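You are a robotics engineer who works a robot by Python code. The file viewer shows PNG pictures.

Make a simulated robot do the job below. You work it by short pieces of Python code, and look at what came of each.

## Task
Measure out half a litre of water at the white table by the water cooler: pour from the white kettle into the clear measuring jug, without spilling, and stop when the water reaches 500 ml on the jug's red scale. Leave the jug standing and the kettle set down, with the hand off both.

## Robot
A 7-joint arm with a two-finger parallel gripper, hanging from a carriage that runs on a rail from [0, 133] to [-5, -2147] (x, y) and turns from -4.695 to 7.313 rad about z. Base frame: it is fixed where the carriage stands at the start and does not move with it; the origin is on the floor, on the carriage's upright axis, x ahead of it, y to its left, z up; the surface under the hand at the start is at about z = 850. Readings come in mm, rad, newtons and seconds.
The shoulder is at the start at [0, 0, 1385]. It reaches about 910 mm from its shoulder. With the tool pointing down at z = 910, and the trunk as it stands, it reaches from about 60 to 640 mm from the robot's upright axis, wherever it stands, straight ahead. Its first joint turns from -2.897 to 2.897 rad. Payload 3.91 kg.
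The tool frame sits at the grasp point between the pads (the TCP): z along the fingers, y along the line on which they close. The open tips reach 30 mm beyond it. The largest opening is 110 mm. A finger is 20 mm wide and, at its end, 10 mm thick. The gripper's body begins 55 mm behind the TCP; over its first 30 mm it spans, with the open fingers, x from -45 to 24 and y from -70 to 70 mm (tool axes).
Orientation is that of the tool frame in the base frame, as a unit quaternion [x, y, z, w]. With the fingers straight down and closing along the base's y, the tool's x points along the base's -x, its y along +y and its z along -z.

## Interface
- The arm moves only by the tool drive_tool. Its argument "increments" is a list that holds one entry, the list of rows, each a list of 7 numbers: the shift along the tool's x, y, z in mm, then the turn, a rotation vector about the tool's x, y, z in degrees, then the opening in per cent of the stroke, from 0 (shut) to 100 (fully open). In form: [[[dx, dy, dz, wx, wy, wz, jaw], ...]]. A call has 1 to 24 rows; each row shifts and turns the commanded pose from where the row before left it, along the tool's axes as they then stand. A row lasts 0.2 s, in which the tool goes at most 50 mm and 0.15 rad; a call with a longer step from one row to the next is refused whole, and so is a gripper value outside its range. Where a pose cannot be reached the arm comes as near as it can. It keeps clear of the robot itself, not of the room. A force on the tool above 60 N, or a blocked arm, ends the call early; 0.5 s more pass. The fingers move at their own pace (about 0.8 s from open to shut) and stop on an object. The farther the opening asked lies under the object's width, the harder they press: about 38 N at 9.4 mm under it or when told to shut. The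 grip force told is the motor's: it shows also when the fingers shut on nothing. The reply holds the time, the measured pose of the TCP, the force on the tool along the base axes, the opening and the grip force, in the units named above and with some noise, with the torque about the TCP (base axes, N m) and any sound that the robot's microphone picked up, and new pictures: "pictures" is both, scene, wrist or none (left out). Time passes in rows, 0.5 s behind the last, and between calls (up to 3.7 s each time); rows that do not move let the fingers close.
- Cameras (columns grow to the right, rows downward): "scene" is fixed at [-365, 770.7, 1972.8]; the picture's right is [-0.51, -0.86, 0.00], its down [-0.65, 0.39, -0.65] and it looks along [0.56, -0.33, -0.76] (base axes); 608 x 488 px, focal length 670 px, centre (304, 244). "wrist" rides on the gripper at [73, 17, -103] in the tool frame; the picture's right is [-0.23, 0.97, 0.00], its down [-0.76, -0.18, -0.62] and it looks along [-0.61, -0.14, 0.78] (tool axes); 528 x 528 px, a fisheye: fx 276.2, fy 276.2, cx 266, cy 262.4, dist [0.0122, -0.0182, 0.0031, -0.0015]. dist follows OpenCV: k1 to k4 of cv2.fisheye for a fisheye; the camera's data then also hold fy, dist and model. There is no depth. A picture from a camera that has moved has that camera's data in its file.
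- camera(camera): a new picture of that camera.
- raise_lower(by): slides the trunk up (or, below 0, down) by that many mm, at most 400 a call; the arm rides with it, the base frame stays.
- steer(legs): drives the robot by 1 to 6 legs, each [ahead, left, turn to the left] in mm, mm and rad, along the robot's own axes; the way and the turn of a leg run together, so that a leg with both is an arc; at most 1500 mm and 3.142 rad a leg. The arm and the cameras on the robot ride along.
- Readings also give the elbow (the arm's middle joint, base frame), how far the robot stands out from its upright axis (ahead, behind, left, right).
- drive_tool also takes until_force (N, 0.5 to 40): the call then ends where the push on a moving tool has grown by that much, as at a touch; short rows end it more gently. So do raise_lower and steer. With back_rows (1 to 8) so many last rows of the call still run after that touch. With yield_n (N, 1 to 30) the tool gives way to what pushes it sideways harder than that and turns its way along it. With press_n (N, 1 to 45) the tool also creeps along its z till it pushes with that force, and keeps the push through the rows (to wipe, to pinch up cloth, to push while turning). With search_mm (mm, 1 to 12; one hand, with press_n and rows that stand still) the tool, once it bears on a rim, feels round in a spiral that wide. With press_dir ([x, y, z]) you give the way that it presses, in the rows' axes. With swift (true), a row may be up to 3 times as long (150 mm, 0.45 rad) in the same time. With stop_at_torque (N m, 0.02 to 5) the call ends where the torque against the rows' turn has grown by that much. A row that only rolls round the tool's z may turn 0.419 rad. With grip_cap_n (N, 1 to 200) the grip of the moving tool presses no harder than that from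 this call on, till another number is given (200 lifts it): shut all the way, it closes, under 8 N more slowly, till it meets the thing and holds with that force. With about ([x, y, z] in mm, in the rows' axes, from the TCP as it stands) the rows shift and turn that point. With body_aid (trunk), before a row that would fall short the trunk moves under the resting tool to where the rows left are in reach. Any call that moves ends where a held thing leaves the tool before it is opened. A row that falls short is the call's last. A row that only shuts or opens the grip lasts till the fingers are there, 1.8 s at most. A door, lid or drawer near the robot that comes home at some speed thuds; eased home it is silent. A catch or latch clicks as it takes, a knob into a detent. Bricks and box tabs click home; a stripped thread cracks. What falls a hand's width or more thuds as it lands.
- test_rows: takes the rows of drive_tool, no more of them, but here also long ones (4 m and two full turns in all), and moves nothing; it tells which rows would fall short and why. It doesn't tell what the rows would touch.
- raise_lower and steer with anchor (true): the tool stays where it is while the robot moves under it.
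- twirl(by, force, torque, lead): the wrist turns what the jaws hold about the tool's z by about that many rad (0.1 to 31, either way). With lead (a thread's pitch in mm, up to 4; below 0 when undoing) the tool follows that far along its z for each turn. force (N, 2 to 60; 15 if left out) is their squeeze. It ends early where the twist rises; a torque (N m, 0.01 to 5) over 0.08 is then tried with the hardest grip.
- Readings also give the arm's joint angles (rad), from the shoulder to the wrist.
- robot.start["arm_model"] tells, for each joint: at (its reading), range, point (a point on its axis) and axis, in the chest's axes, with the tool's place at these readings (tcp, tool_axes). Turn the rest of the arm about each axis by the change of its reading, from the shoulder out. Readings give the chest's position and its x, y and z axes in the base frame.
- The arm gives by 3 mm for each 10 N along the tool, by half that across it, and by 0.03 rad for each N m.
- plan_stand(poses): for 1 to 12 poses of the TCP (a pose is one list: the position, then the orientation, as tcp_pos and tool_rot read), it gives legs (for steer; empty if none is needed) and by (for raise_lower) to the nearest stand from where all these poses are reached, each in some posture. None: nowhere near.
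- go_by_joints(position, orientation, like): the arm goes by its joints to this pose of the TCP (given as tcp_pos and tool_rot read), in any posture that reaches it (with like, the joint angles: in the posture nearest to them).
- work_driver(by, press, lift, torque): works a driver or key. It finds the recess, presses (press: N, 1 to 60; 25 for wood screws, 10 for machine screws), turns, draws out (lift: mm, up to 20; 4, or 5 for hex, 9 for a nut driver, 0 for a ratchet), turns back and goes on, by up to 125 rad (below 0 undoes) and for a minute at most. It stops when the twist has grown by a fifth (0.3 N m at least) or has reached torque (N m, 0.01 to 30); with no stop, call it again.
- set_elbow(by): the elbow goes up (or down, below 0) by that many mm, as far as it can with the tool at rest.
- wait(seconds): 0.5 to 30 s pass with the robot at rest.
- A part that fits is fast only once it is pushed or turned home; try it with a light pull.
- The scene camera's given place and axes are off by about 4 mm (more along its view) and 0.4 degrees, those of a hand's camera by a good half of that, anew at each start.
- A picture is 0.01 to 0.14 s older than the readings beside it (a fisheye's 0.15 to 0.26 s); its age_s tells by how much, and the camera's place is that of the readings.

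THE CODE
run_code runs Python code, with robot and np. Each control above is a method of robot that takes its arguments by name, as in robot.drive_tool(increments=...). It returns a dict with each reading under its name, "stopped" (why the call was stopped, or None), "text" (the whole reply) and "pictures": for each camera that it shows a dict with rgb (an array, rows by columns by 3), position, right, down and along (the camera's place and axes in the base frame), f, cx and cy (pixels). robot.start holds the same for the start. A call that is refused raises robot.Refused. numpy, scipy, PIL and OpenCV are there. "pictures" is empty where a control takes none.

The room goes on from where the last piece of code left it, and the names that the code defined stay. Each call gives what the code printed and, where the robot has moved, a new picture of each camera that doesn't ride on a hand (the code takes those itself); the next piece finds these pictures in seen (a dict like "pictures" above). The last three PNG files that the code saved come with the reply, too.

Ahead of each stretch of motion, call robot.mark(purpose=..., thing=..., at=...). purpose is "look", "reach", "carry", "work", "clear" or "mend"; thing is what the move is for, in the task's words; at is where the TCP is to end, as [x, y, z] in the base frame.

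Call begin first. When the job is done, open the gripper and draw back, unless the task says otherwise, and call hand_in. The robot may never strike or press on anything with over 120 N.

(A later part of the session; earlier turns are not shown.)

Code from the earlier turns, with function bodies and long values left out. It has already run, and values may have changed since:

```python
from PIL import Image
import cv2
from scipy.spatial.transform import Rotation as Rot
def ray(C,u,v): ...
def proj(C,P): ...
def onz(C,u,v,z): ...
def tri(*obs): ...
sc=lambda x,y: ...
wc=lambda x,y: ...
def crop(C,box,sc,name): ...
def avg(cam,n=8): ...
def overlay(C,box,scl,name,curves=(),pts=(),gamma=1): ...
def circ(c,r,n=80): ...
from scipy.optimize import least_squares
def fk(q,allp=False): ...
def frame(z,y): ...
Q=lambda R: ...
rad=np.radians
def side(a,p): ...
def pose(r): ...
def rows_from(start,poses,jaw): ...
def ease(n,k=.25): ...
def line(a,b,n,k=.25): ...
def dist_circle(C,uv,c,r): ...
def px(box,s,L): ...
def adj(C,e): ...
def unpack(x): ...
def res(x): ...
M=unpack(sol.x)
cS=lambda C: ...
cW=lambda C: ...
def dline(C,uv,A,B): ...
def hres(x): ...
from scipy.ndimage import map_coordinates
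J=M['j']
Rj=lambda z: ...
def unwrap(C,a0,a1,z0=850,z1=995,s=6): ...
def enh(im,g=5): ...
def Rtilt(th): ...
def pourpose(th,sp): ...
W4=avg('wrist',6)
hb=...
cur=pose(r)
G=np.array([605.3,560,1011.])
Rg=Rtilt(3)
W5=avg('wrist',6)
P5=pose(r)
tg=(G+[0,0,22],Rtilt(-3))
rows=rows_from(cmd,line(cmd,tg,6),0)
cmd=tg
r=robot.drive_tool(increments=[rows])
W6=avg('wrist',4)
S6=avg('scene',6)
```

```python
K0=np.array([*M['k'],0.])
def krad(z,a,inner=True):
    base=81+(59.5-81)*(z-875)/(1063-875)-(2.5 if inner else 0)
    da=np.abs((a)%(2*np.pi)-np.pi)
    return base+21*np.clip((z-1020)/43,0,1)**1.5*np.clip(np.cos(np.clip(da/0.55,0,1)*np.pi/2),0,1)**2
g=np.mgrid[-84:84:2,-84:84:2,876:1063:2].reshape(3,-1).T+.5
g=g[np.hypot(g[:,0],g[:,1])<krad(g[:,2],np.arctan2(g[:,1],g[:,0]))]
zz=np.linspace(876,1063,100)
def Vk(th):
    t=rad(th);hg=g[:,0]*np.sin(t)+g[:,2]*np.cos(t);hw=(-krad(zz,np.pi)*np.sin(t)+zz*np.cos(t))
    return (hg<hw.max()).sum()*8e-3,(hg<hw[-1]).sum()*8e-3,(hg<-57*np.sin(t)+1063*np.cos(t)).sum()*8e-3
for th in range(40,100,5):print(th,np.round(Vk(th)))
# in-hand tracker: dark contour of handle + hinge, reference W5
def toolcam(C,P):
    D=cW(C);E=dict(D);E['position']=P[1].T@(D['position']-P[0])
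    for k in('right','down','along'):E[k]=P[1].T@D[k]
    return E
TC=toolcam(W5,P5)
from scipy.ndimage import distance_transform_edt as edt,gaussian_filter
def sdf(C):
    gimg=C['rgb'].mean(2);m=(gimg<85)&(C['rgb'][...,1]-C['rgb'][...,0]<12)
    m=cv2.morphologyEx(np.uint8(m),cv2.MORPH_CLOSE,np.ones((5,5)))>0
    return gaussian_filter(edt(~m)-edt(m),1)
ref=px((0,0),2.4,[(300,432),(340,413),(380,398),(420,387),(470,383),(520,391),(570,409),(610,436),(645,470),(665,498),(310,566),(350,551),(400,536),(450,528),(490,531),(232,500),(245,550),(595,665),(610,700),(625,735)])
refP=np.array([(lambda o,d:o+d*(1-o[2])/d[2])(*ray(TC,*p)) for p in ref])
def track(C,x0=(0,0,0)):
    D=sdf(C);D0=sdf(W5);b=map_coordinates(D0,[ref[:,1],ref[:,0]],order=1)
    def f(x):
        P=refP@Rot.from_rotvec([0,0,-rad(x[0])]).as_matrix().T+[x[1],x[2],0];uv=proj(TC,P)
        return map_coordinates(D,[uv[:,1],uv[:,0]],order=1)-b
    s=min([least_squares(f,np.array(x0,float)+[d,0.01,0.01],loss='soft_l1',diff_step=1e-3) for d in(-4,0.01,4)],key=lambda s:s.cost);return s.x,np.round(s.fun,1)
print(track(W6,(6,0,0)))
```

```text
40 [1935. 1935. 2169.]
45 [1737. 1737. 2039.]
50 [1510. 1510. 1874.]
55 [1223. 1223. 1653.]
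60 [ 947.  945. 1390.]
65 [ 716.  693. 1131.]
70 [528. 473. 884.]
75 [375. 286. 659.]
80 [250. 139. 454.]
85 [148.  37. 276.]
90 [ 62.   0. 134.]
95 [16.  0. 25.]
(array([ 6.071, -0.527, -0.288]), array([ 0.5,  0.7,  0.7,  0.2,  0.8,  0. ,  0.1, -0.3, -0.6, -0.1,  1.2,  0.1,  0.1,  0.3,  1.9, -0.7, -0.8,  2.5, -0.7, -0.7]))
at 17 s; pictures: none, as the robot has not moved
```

```python
slip=np.array([6.07,-.5,-.3])
def k2tool(P,sl): return ((np.atleast_2d(P)-P5[0])@P5[1])@Rot.from_rotvec([0,0,-rad(sl[0])]).as_matrix().T+[sl[1],sl[2],0]
def k2w(P,ps,sl): return k2tool(P,sl)@ps[1].T+ps[0]
TIP=np.array([400.,559,1063.5]);KNOB=M['P'][8]
aa=np.linspace(0,2*np.pi,73)
ring=lambda z:np.stack([K0[0]+krad(z,aa,False)*np.cos(aa),K0[1]+krad(z,aa,False)*np.sin(aa),z+0*aa],1)
KS=np.vstack([ring(z) for z in np.linspace(868,1063,40)]+[[[535,447,875],[553,455,880]]])
def ktilt(ps,sl):
    a=k2w([K0,K0+[0,0,1]],ps,sl);d=a[1]-a[0];return np.degrees(np.arctan2(-d[0],d[2]))
def ppose(th,tip,sl):
    R=Rtilt(th-ktilt((np.zeros(3),Rtilt(0)),sl));return (np.array(tip,float)-R@k2tool(TIP,sl)[0],R)
from scipy.spatial import cKDTree
JS=np.vstack([circ([*J,z],Rj(z)) for z in np.linspace(851,993,30)]+[[[J[0]+rr*np.cos(rad(a)),J[1]+rr*np.sin(rad(a)),z] for rr in np.arange(60,105,5) for a in(-65,-56,-47) for z in(930,960,992)]]+[[[J[0]+75*np.cos(rad(124)),J[1]+75*np.sin(rad(124)),993]]])
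BS=np.vstack([circ([*M['k'],868],rr) for rr in range(10,95,10)]+[circ([*M['k'],885],20)])
jt,bt=cKDTree(JS),cKDTree(BS)
def clear(path,sl):
    for ps in path:
        P=k2w(KS,ps,sl);print(ps[0].round(),round(ktilt(ps,sl),1),'jug',jt.query(P)[0].min().round(),'base',bt.query(P)[0].min().round(),'z',P[:,2].min().round())
def bez(Ps,s):
    Ps=[np.array(p,float) for p in Ps]
    while len(Ps)>1:Ps=[a+(b-a)*s for a,b in zip(Ps,Ps[1:])]
    return Ps[0]
end=ppose(48,[300,404,1030],slip);off=ktilt((np.zeros(3),Rtilt(0)),slip);print(off,end[0])
path=[(bez([cmd[0],cmd[0]+[0,0,70],end[0]+[70,5,-5],end[0]],s),Rtilt(-3+(48-off+3)*(s*s*(3-2*s))**1.3)) for s in ease(22,.25)]
clear(path,slip)
rows=rows_from(cmd,path,0);print(robot.test_rows(increments=[rows])['text'])
```

```text
2.803134488231543 [ 477.588  404.692 1148.004]
[ 605.  560. 1034.] -0.2 jug 123.0 base 24.0 z 892.0
[ 605.  560. 1038.] -0.2 jug 123.0 base 27.0 z 895.0
[ 605.  559. 1043.] -0.1 jug 122.0 base 33.0 z 901.0
[ 604.  557. 1051.] 0.1 jug 120.0 base 40.0 z 908.0
[ 602.  552. 1060.] 0.8 jug 117.0 base 47.0 z 915.0
[ 599.  545. 1071.] 2.3 jug 112.0 base 52.0 z 920.0
[ 595.  535. 1081.] 4.5 jug 107.0 base 55.0 z 923.0
[ 589.  524. 1091.] 7.3 jug 101.0 base 54.0 z 923.0
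[ 583.  511. 1099.] 10.9 jug 94.0 base 48.0 z 920.0
[ 576.  498. 1107.] 14.9 jug 88.0 base 44.0 z 916.0
[ 568.  484. 1115.] 19.4 jug 82.0 base 40.0 z 912.0
[ 559.  470. 1122.] 24.1 jug 75.0 base 38.0 z 907.0
[ 549.  457. 1127.] 28.9 jug 69.0 base 36.0 z 902.0
[ 539.  444. 1133.] 33.5 jug 62.0 base 34.0 z 899.0
[ 529.  433. 1137.] 37.9 jug 54.0 base 34.0 z 897.0
[ 517.  422. 1141.] 41.7 jug 46.0 base 36.0 z 896.0
[ 506.  414. 1144.] 44.8 jug 38.0 base 39.0 z 897.0
[ 496.  409. 1146.] 46.6 jug 32.0 base 42.0 z 897.0
[ 488.  406. 1147.] 47.6 jug 28.0 base 44.0 z 898.0
[ 482.  405. 1148.] 47.9 jug 24.0 base 45.0 z 898.0
[ 479.  405. 1148.] 48.0 jug 22.0 base 46.0 z 898.0
[ 478.  405. 1148.] 48.0 jug 21.0 base 46.0 z 898.0
every row is in reach
at 17 s; pictures: scene
```

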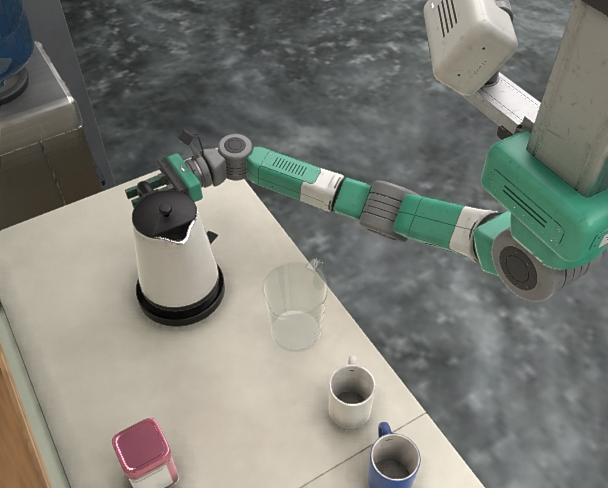

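```python
end=ppose(46,[302,404,1034],slip)
path=[(bez([cmd[0],cmd[0]+[0,0,70],end[0]+[70,5,-5],end[0]],s),Rtilt(-3+(46-off+3)*(s*s*(3-2*s))**1.3)) for s in ease(22,.25)]
robot.mark(purpose='carry',thing='white kettle',at=list(end[0]))
r=robot.drive_tool(increments=[rows_from(cmd,path,0)]);print(r['text']);cmd=end;print(end[0])
def status(r,box=(170,150,370,370),s=6):
    global slip,Wn,Sn
    Wn=avg('wrist',3);Sn=avg('scene',16);ps=pose(r);sl,e=track(Wn,slip);print('slip',sl,'err',np.abs(e).mean(),'tilt',ktilt(ps,sl),'tip',k2w(TIP,ps,sl))
    overlay(cS(Sn),box,s,'s.png',[k2w(ring(1063),ps,sl),k2w(ring(870),ps,sl)],[k2w(KNOB,ps,sl)[0],k2w(TIP,ps,sl)[0]],gamma=.8)
    crop(Wn,(0,0,528,528),2,'w.png');return sl
sl=status(r)
```

```text
time_s: 22.4
tcp_pos: [483.9, 402.9, 1147.2]
tool_rot: [0.281, 0.651, 0.646, -0.281]
wrist_force: [0.6, 0.3, -13.0]
torque: [0.01, -0.47, 0.01]
width: 22.9
finger_force: 38.1
joint angles: [0.527, 0.789, -0.92, 1.803, 1.855, -1.002, 1.585]
elbow: [245.7, 21.1, 967.5]
joints allow a turn about the tool's z of: [2.094, -4.538]
trunk travel left (down, up): [-127.0, 453.0]
robot x, y, heading: [4.1, 124.5, -0.001]
stands out: [542.0, 101.0, 304.0, 187.0]
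chest position: [-0.8, 129.7, 1204.6]
chest axes: [[1.0, 0.0, -0.0006], [0.0, 1.0, -0.0004], [0.0006, 0.0004, 1.0]]
[ 483.598  404.692 1145.734]
slip [ 0.399 -2.01   0.028] err 0.93 tilt 40.27706903156245 tip [[ 293.399  401.062 1053.27 ]]
at 22 s; pictures: scene, s.png, w.png
```

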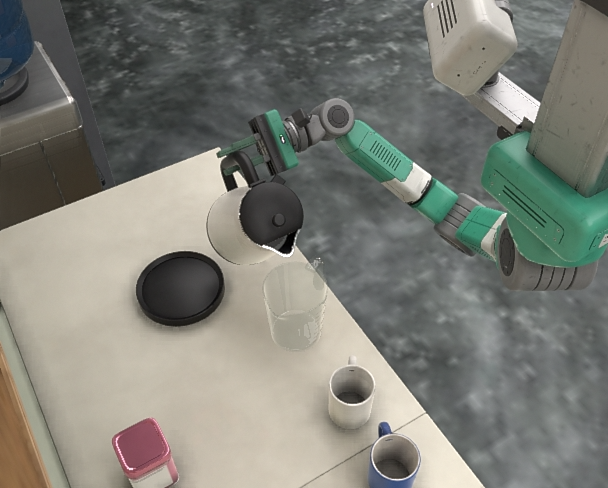

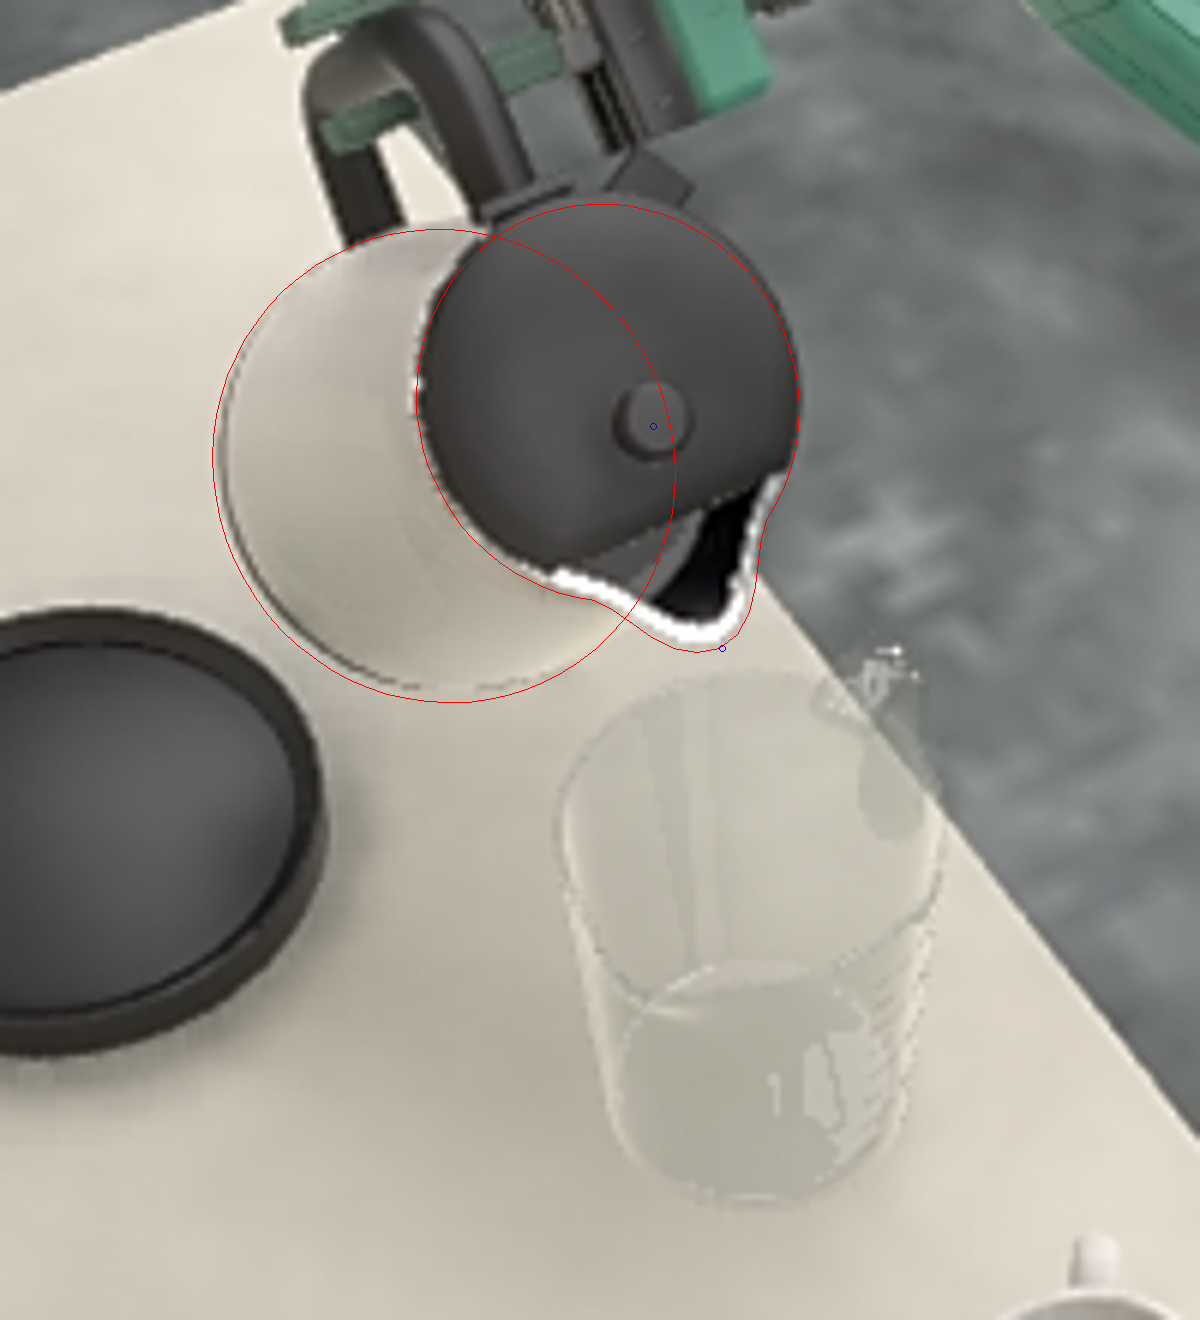

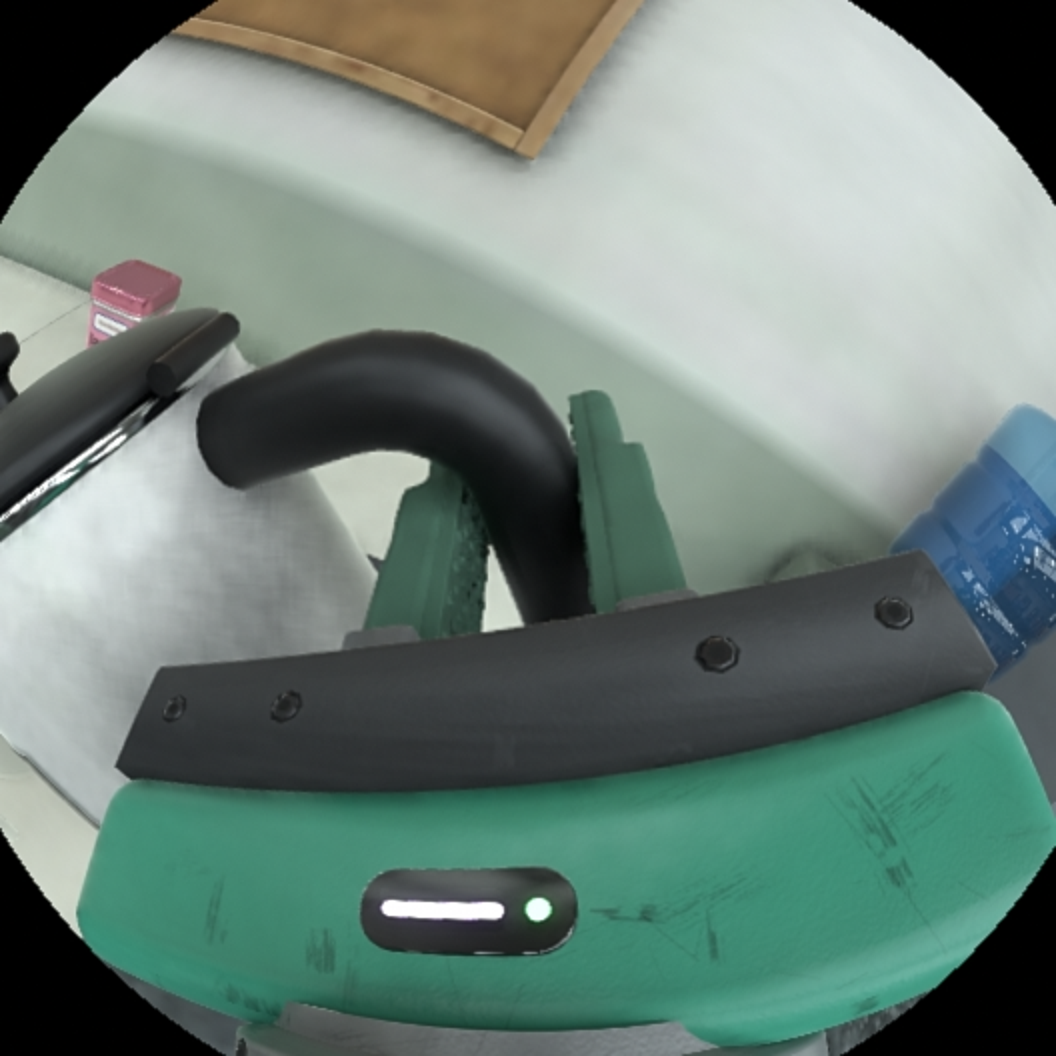

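```python
slip=sl;SE=Sn
LOG=[]
def weigh(s):
    r=robot.wait(seconds=s);LOG.append((r['time_s'],s,*r['mean force']));print(r['time_s'],r['mean force'],r['wrist_force'],r['torque'],r['width'],[l for l in r['text'].split('\n') if 'sound' in l or 'hear' in l]);return r
for i in range(4):r=weigh(2)
```

```text
24.4 [0.07, 0.06, -13.94] [-0.1, 0.0, -13.4] [0.02, -0.45, 0.0] 22.9 []
26.4 [-0.02, 0.21, -13.68] [0.0, 0.6, -13.8] [0.03, -0.46, 0.0] 22.9 []
28.4 [0.16, 0.05, -13.67] [-1.1, -0.5, -14.3] [0.04, -0.47, -0.01] 22.9 []
30.4 [-0.02, -0.11, -13.66] [-0.4, -0.1, -13.1] [0.06, -0.48, 0.04] 22.9 []
at 30 s; pictures: scene
```

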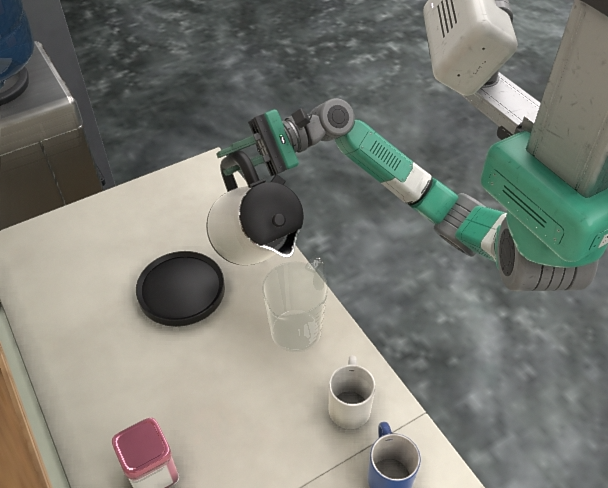

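```python
th_c=ktilt(cmd,slip);tip_c=k2w(TIP,cmd,slip)[0];print(th_c,tip_c)
def tilt_path(th,tip,n,k=.25):
    return [ppose(th_c+(th-th_c)*s,tip_c+(np.array(tip)-tip_c)*s,slip) for s in ease(n,k)]
def tilt(th,tip=None,n=12,k=.25):
    global cmd,th_c,tip_c
    tip=tip_c if tip is None else np.array(tip,float)
    path=tilt_path(th,tip,n,k)
    robot.mark(purpose='work',thing='white kettle',at=list(path[-1][0]))
    r=robot.drive_tool(increments=[rows_from(cmd,path,0)]);cmd=path[-1];th_c=th;tip_c=tip
    print(r['stopped'],r['time_s'],r['tcp_pos'],r['wrist_force'],r['torque'],r['width'],[l for l in r['text'].split('\n') if 'sound' in l or 'hear' in l]);return r
clear(tilt_path(57,[297,405,1020],4),slip)
r=tilt(57,[297,405,1020],16,.35)
sl=status(r)
```

```text
40.32933001314149 [ 293.178  404.    1051.624]
[ 479.  405. 1150.] 43.1 jug 22.0 base 52.0 z 903.0
[ 470.  405. 1157.] 48.7 jug 22.0 base 53.0 z 906.0
[ 459.  406. 1162.] 54.2 jug 21.0 base 56.0 z 910.0
[ 452.  406. 1165.] 57.0 jug 19.0 base 59.0 z 913.0
None 34.5 [453.2, 405.2, 1167.1] [0.2, 0.1, -14.6] [0.02, 0.04, 0.01] 22.9 []
slip [ 0.024 -1.926  0.148] err 0.8750000000000002 tilt 56.60145022886684 tip [[ 296.778  403.68  1023.561]]
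at 35 s; pictures: scene, s.png, w.png
```

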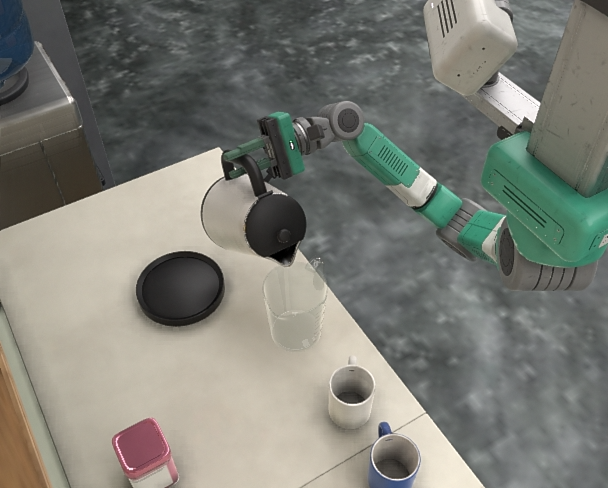

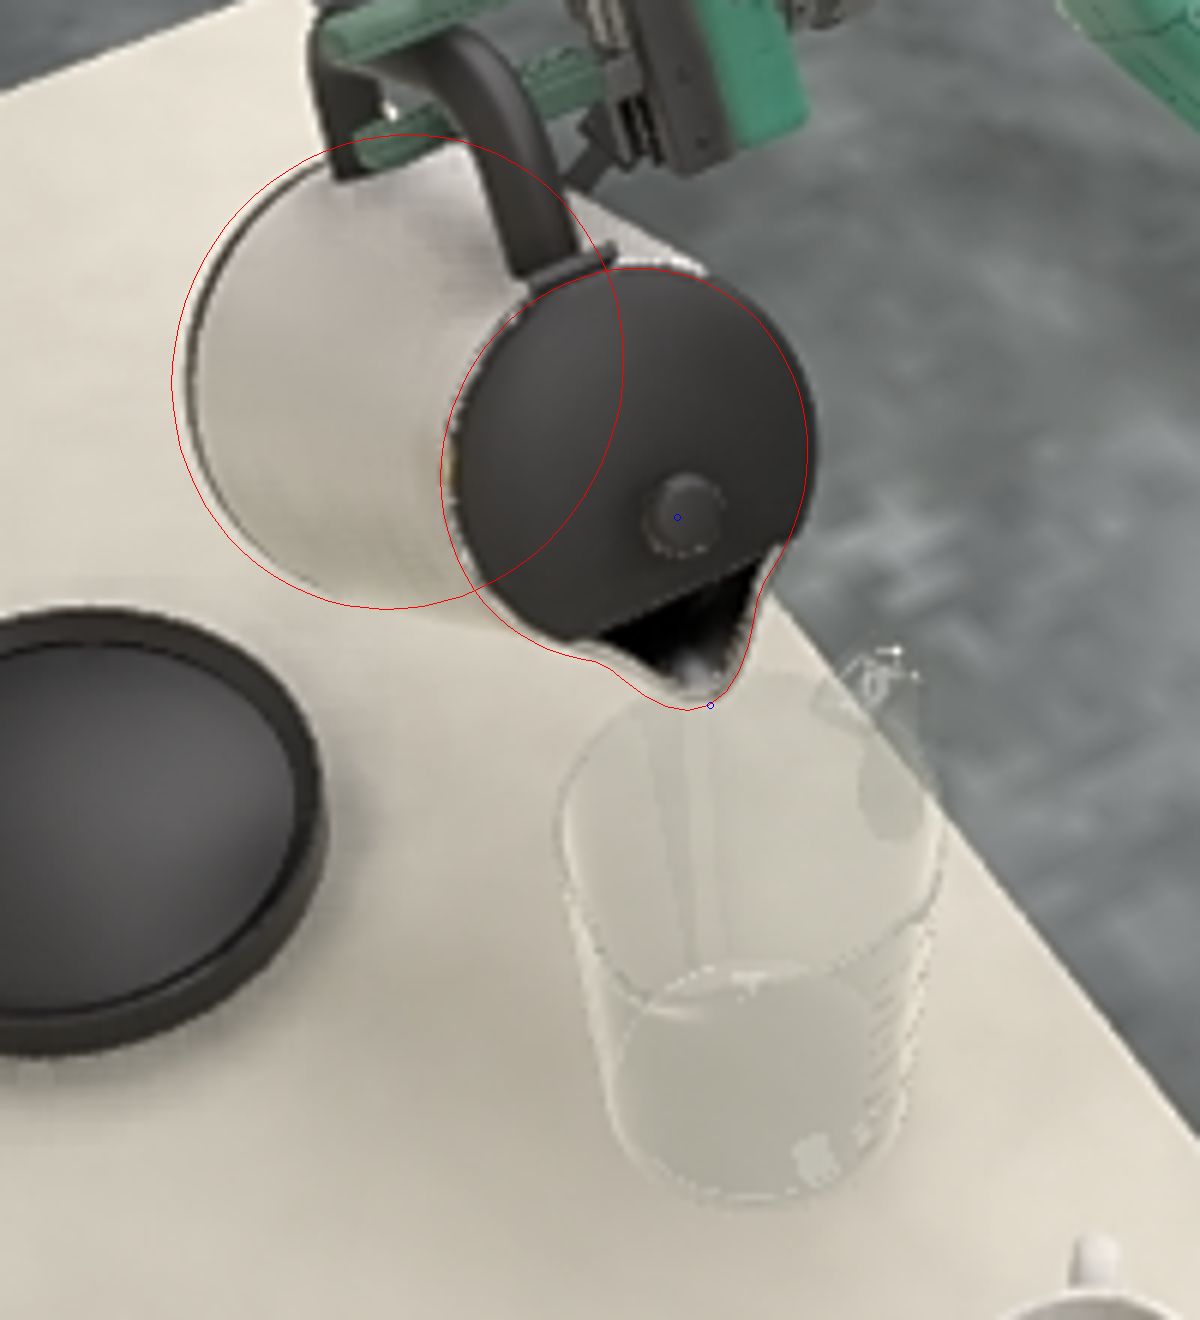

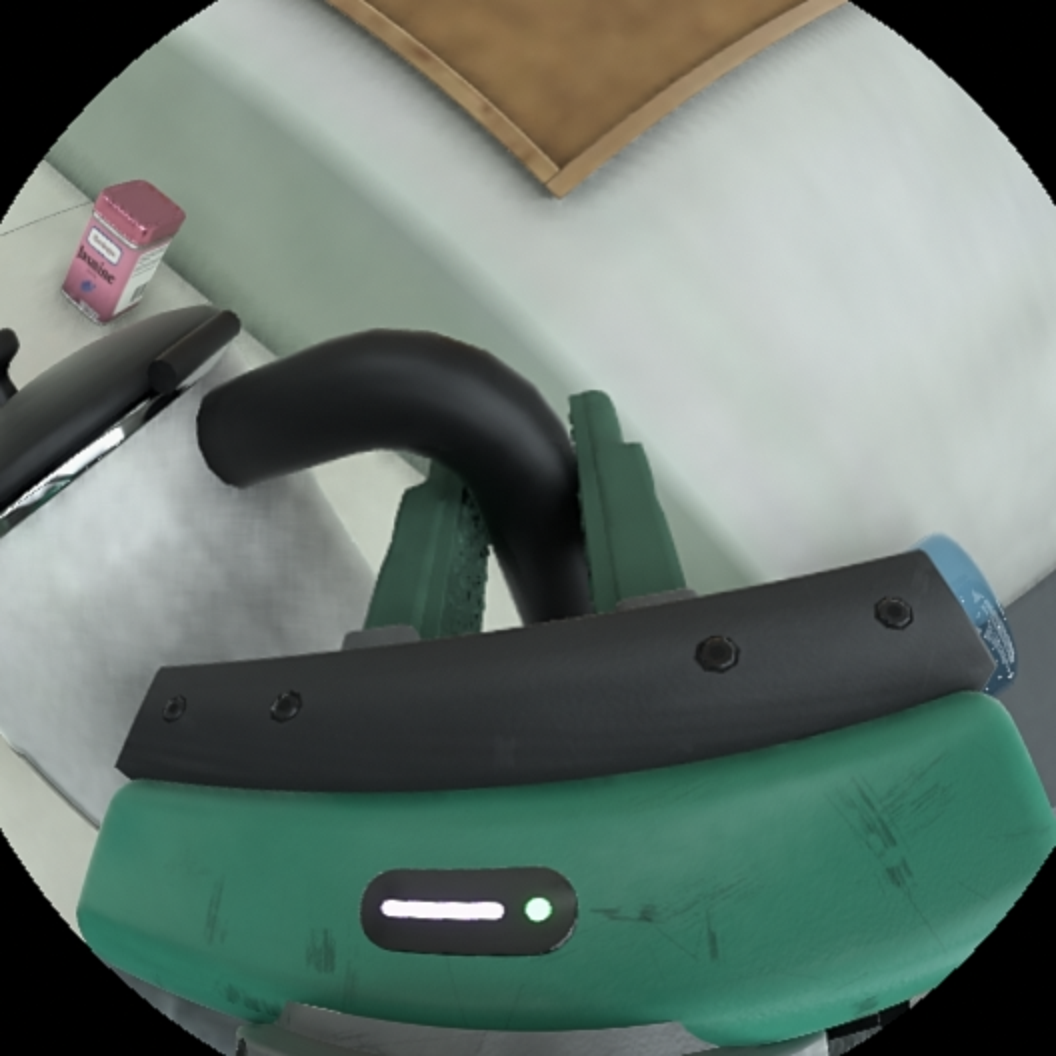

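```python
SE=Sn
r=weigh(6)
Fb=sum(l[1]*l[4] for l in LOG)/sum(l[1] for l in LOG);print(Fb)
ml=lambda r:(r['mean force'][2]-Fb)/9.81e-3
for th in(61,64,67,70):
    r=tilt(th,[297,405,1015],12);r=weigh(1.5);print(th,ml(r))
    if ml(r)>40:break
sl=status(r,(230,200,350,360),8)
```

```text
40.5 [0.01, -0.12, -13.74] [-0.2, 0.0, -13.5] [-0.01, 0.06, -0.04] 22.9 []
-13.73857142857143
None 43.1 [441.5, 405.2, 1170.0] [-0.5, -0.9, -13.2] [0.02, 0.18, 0.02] 22.9 []
44.6 [0.09, -0.09, -13.59] [0.0, -0.2, -13.5] [0.02, 0.15, 0.0] 23.0 []
61 15.144895878840925
None 47.3 [433.0, 405.4, 1177.8] [0.3, 0.6, -13.3] [0.01, 0.28, 0.05] 22.6 []
48.8 [-0.03, 0.17, -13.73] [-0.5, 0.0, -14.0] [0.0, 0.26, -0.03] 22.6 []
64 0.8737439930100812
None 51.5 [423.2, 404.4, 1186.0] [-0.6, 0.3, -14.1] [0.03, 0.34, 0.0] 22.6 []
53.1 [0.04, -0.1, -13.7] [-0.8, 0.3, -14.5] [0.0, 0.34, -0.02] 22.6 []
67 3.9318479685453656
None 55.8 [415.0, 405.2, 1191.4] [0.2, 0.2, -13.8] [0.07, 0.47, 0.02] 22.6 []
57.4 [-0.08, -0.01, -13.63] [0.1, -0.5, -13.7] [0.01, 0.43, 0.01] 22.6 []
70 11.067423911460606
slip [-0.325 -2.035  0.279] err 0.9000000000000001 tilt 69.17437178782247 tip [[ 293.713  404.267 1017.56 ]]
at 57 s; pictures: scene, s.png, w.png
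```

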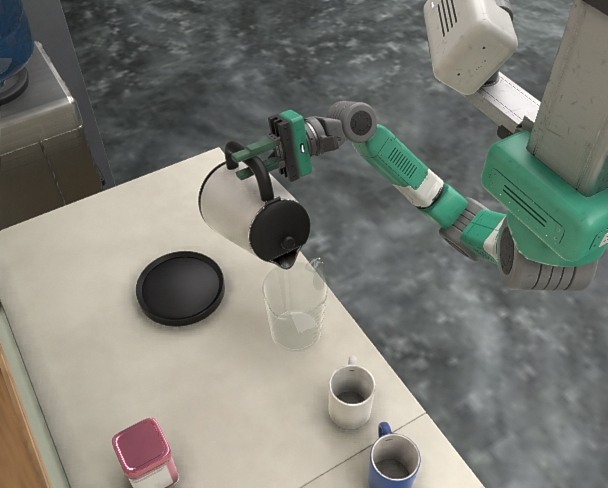

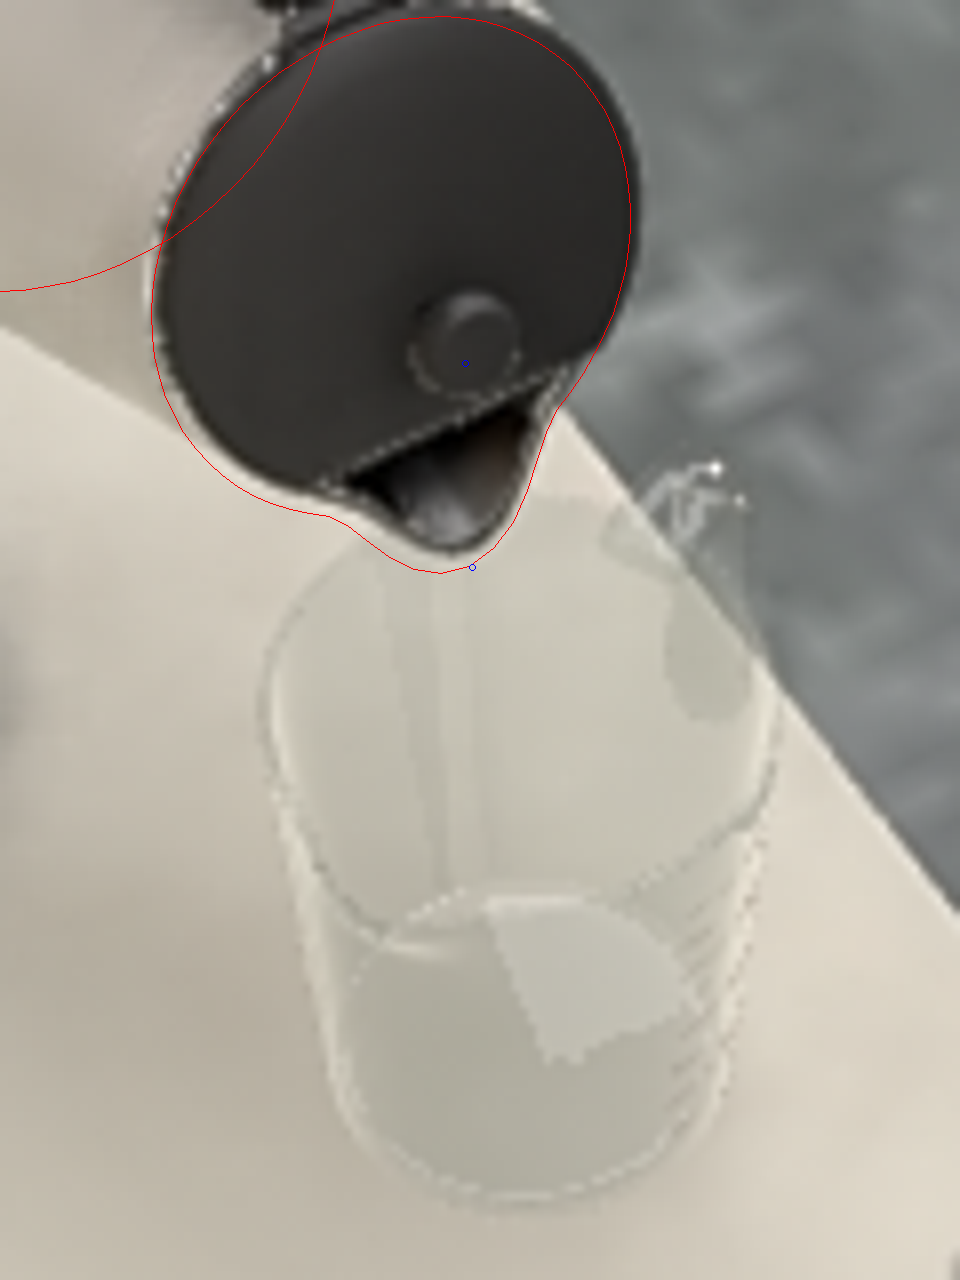

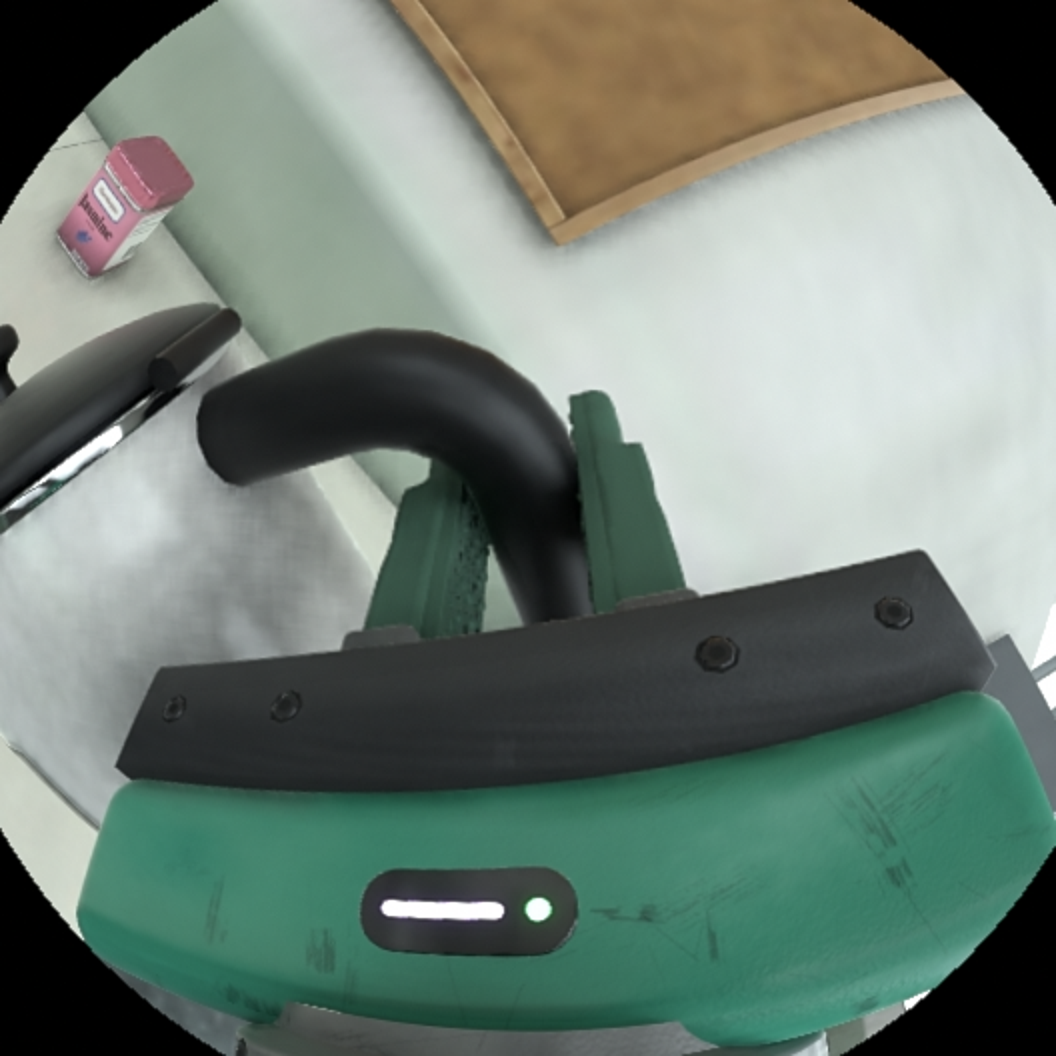

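```python
SE=Sn
r=tilt(73.5,[297,405,1014],12);r=weigh(1.5);print(ml(r))
sl=status(r,(230,200,350,360),8)
```

```text
None 60.0 [403.4, 404.1, 1198.1] [-0.8, -0.2, -12.8] [-0.02, 0.55, -0.03] 22.6 []
61.5 [0.0, 0.03, -13.66] [-0.6, -0.1, -13.9] [0.02, 0.51, 0.02] 22.6 []
8.009319935925504
slip [-0.364 -1.979  0.237] err 0.78 tilt 72.48087163353901 tip [[ 292.388  403.338 1017.326]]
at 63 s; pictures: scene, s.png, w.png
```

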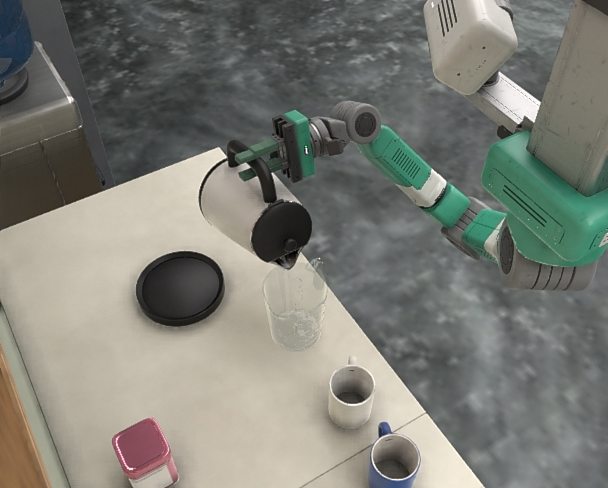

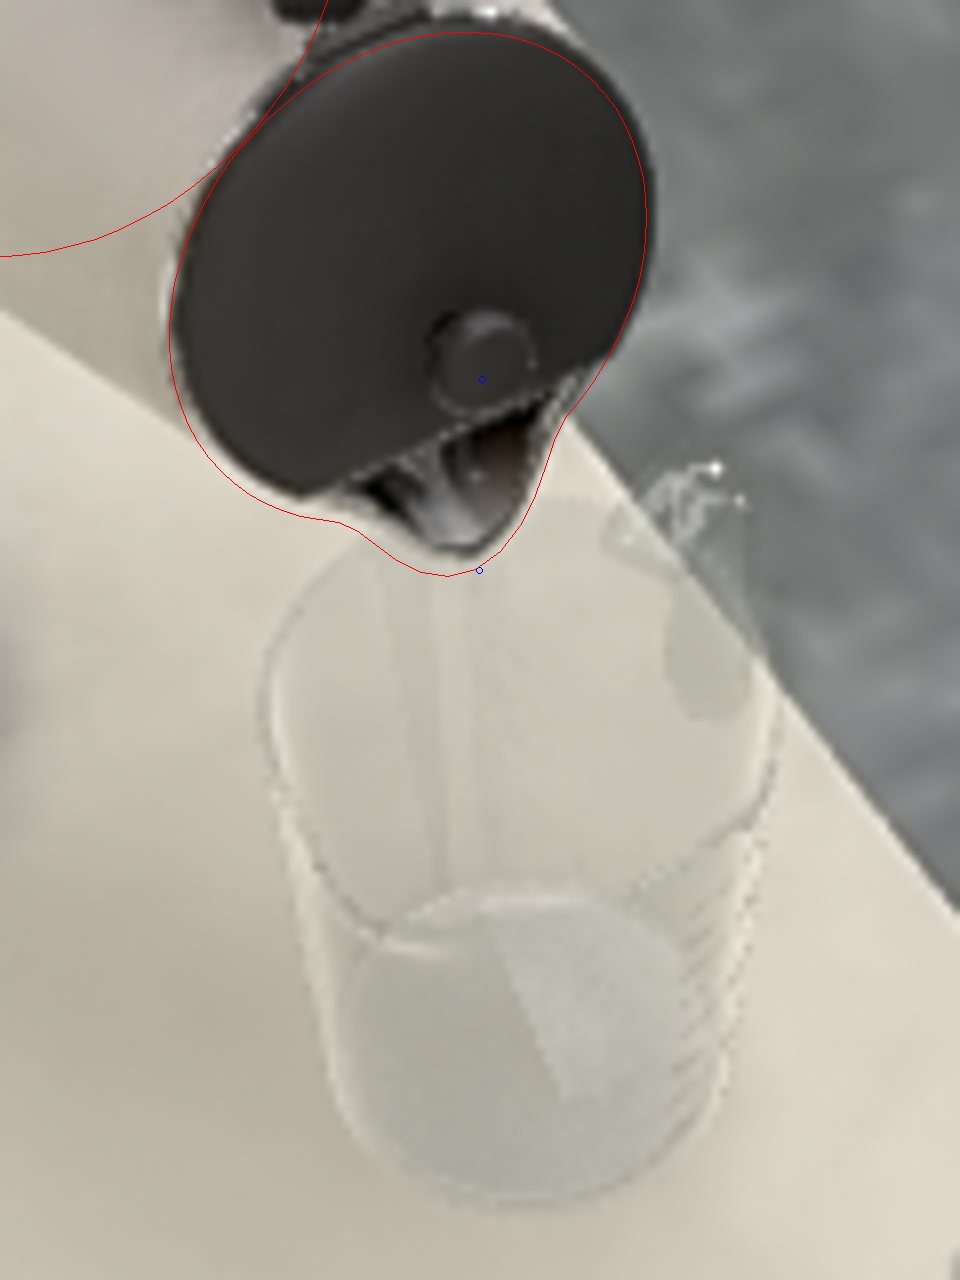

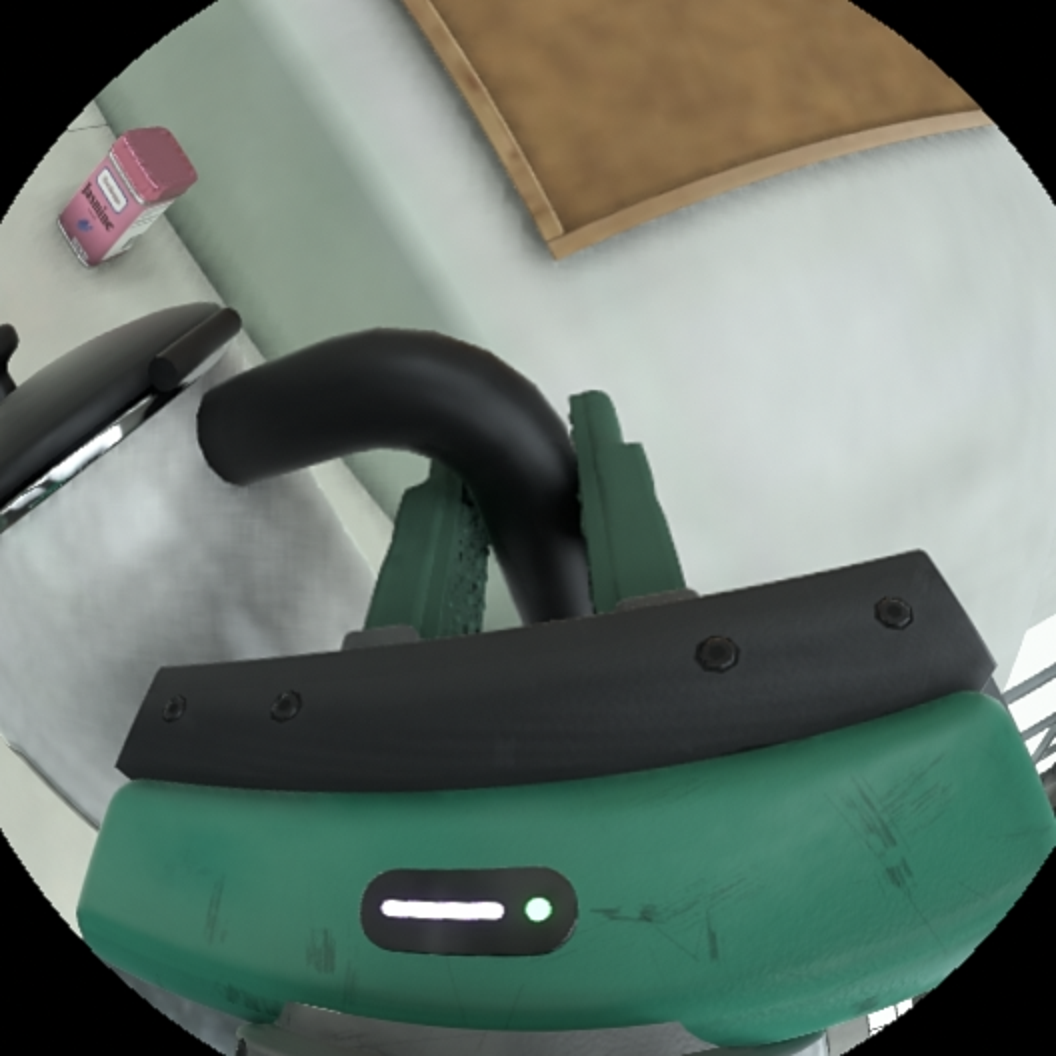

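```python
def snap(): return robot.camera(camera='scene')['pictures']['scene']
def strip(L,name='s.png',box=(250,235,340,360),s=6,g=2.5):
    Image.fromarray(np.hstack([np.array(Image.fromarray(np.uint8(np.clip(170+g*(C['rgb'][box[1]:box[3],box[0]:box[2]].astype(float)-[195,192,175]),0,255))).resize(((box[2]-box[0])*s,(box[3]-box[1])*s),Image.BICUBIC)) for C in L])).save(name)
r=tilt(78.5,[297,405,1012],14);L=[snap()]
r=weigh(1.5);print(ml(r));L.append(snap())
r=weigh(1.5);print(ml(r));L.append(snap())
strip(L)
```

```text
None 65.5 [388.6, 406.2, 1204.3] [0.6, 0.6, -13.2] [0.03, 0.67, -0.01] 22.6 []
67.1 [0.1, 0.1, -12.76] [1.5, -0.1, -12.4] [0.02, 0.64, -0.03] 22.6 []
99.7524392019806
68.7 [-0.16, -0.06, -12.41] [0.2, -0.1, -12.3] [0.03, 0.62, 0.03] 22.6 []
135.43031891655752
at 69 s; pictures: scene, s.png
```

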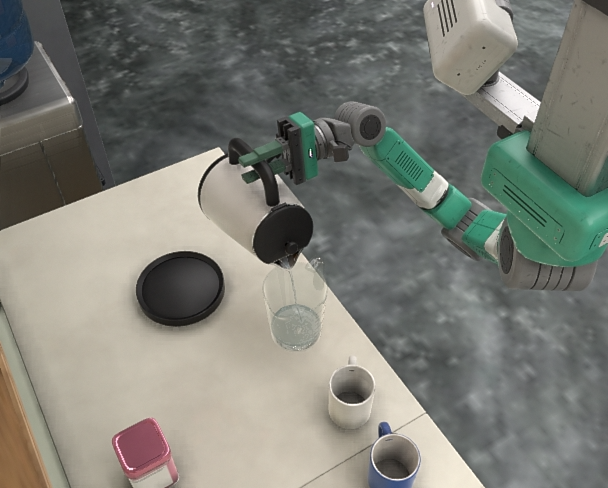

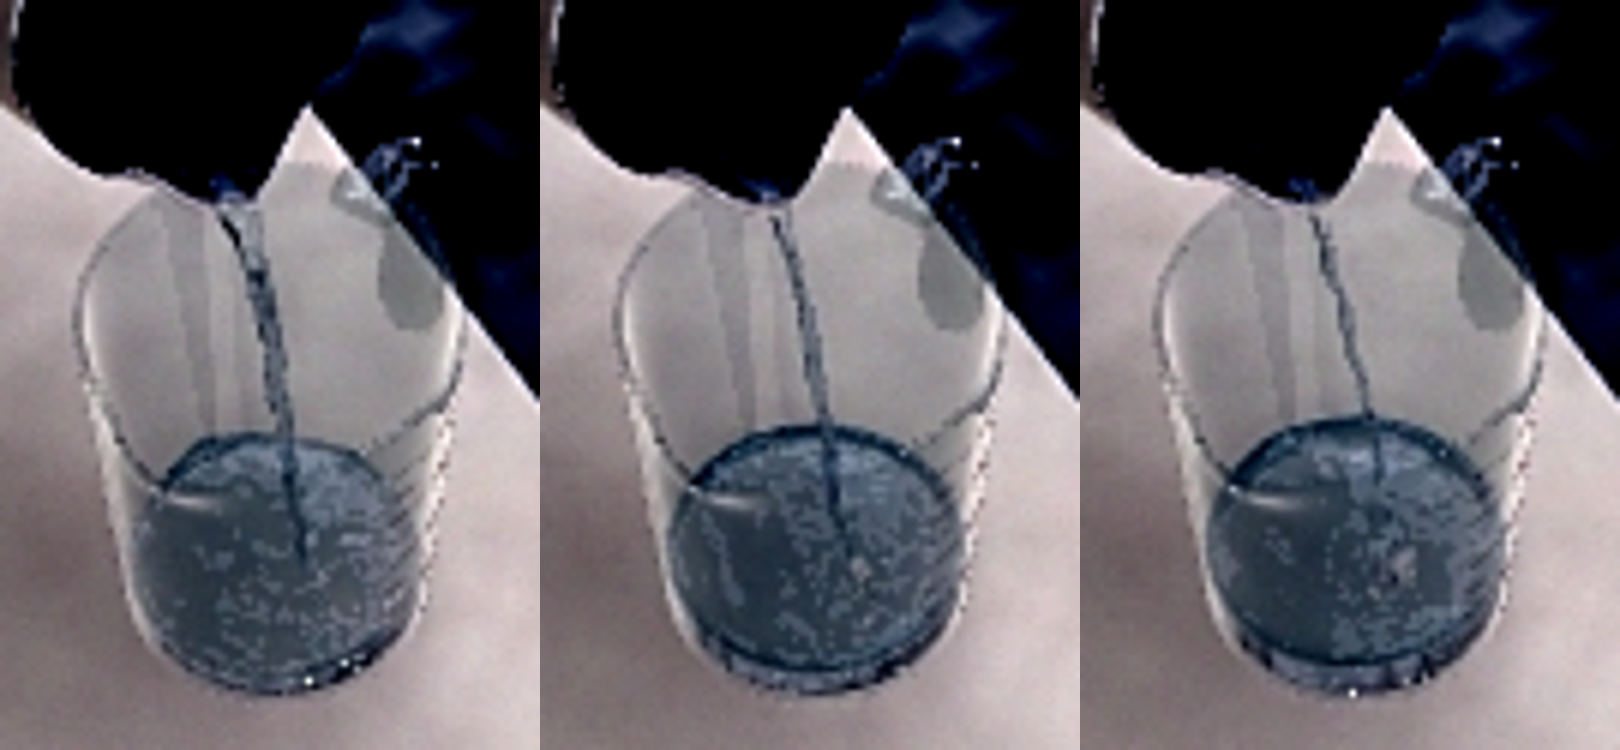

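```python
r=tilt(84,[299,405,1011],15);L=[snap()]
r=weigh(1.5);print(ml(r));L.append(snap())
r=weigh(1.5);print(ml(r));L.append(snap())
strip(L);Wn=robot.camera(camera='wrist')['pictures']['wrist'];crop(Wn,(0,0,528,528),1.5,'w.png');LA=L
```

```text
None 72.3 [373.5, 404.9, 1211.3] [0.4, 0.1, -11.3] [-0.02, 0.68, 0.01] 22.6 []
73.9 [-0.1, -0.05, -11.4] [-0.7, 0.4, -11.4] [0.05, 0.67, 0.01] 22.6 []
238.38648609290817
75.5 [0.27, -0.03, -11.0] [0.4, 0.5, -11.1] [0.02, 0.64, 0.03] 22.6 []
279.16120576671045
at 76 s; pictures: scene, s.png, w.png
```

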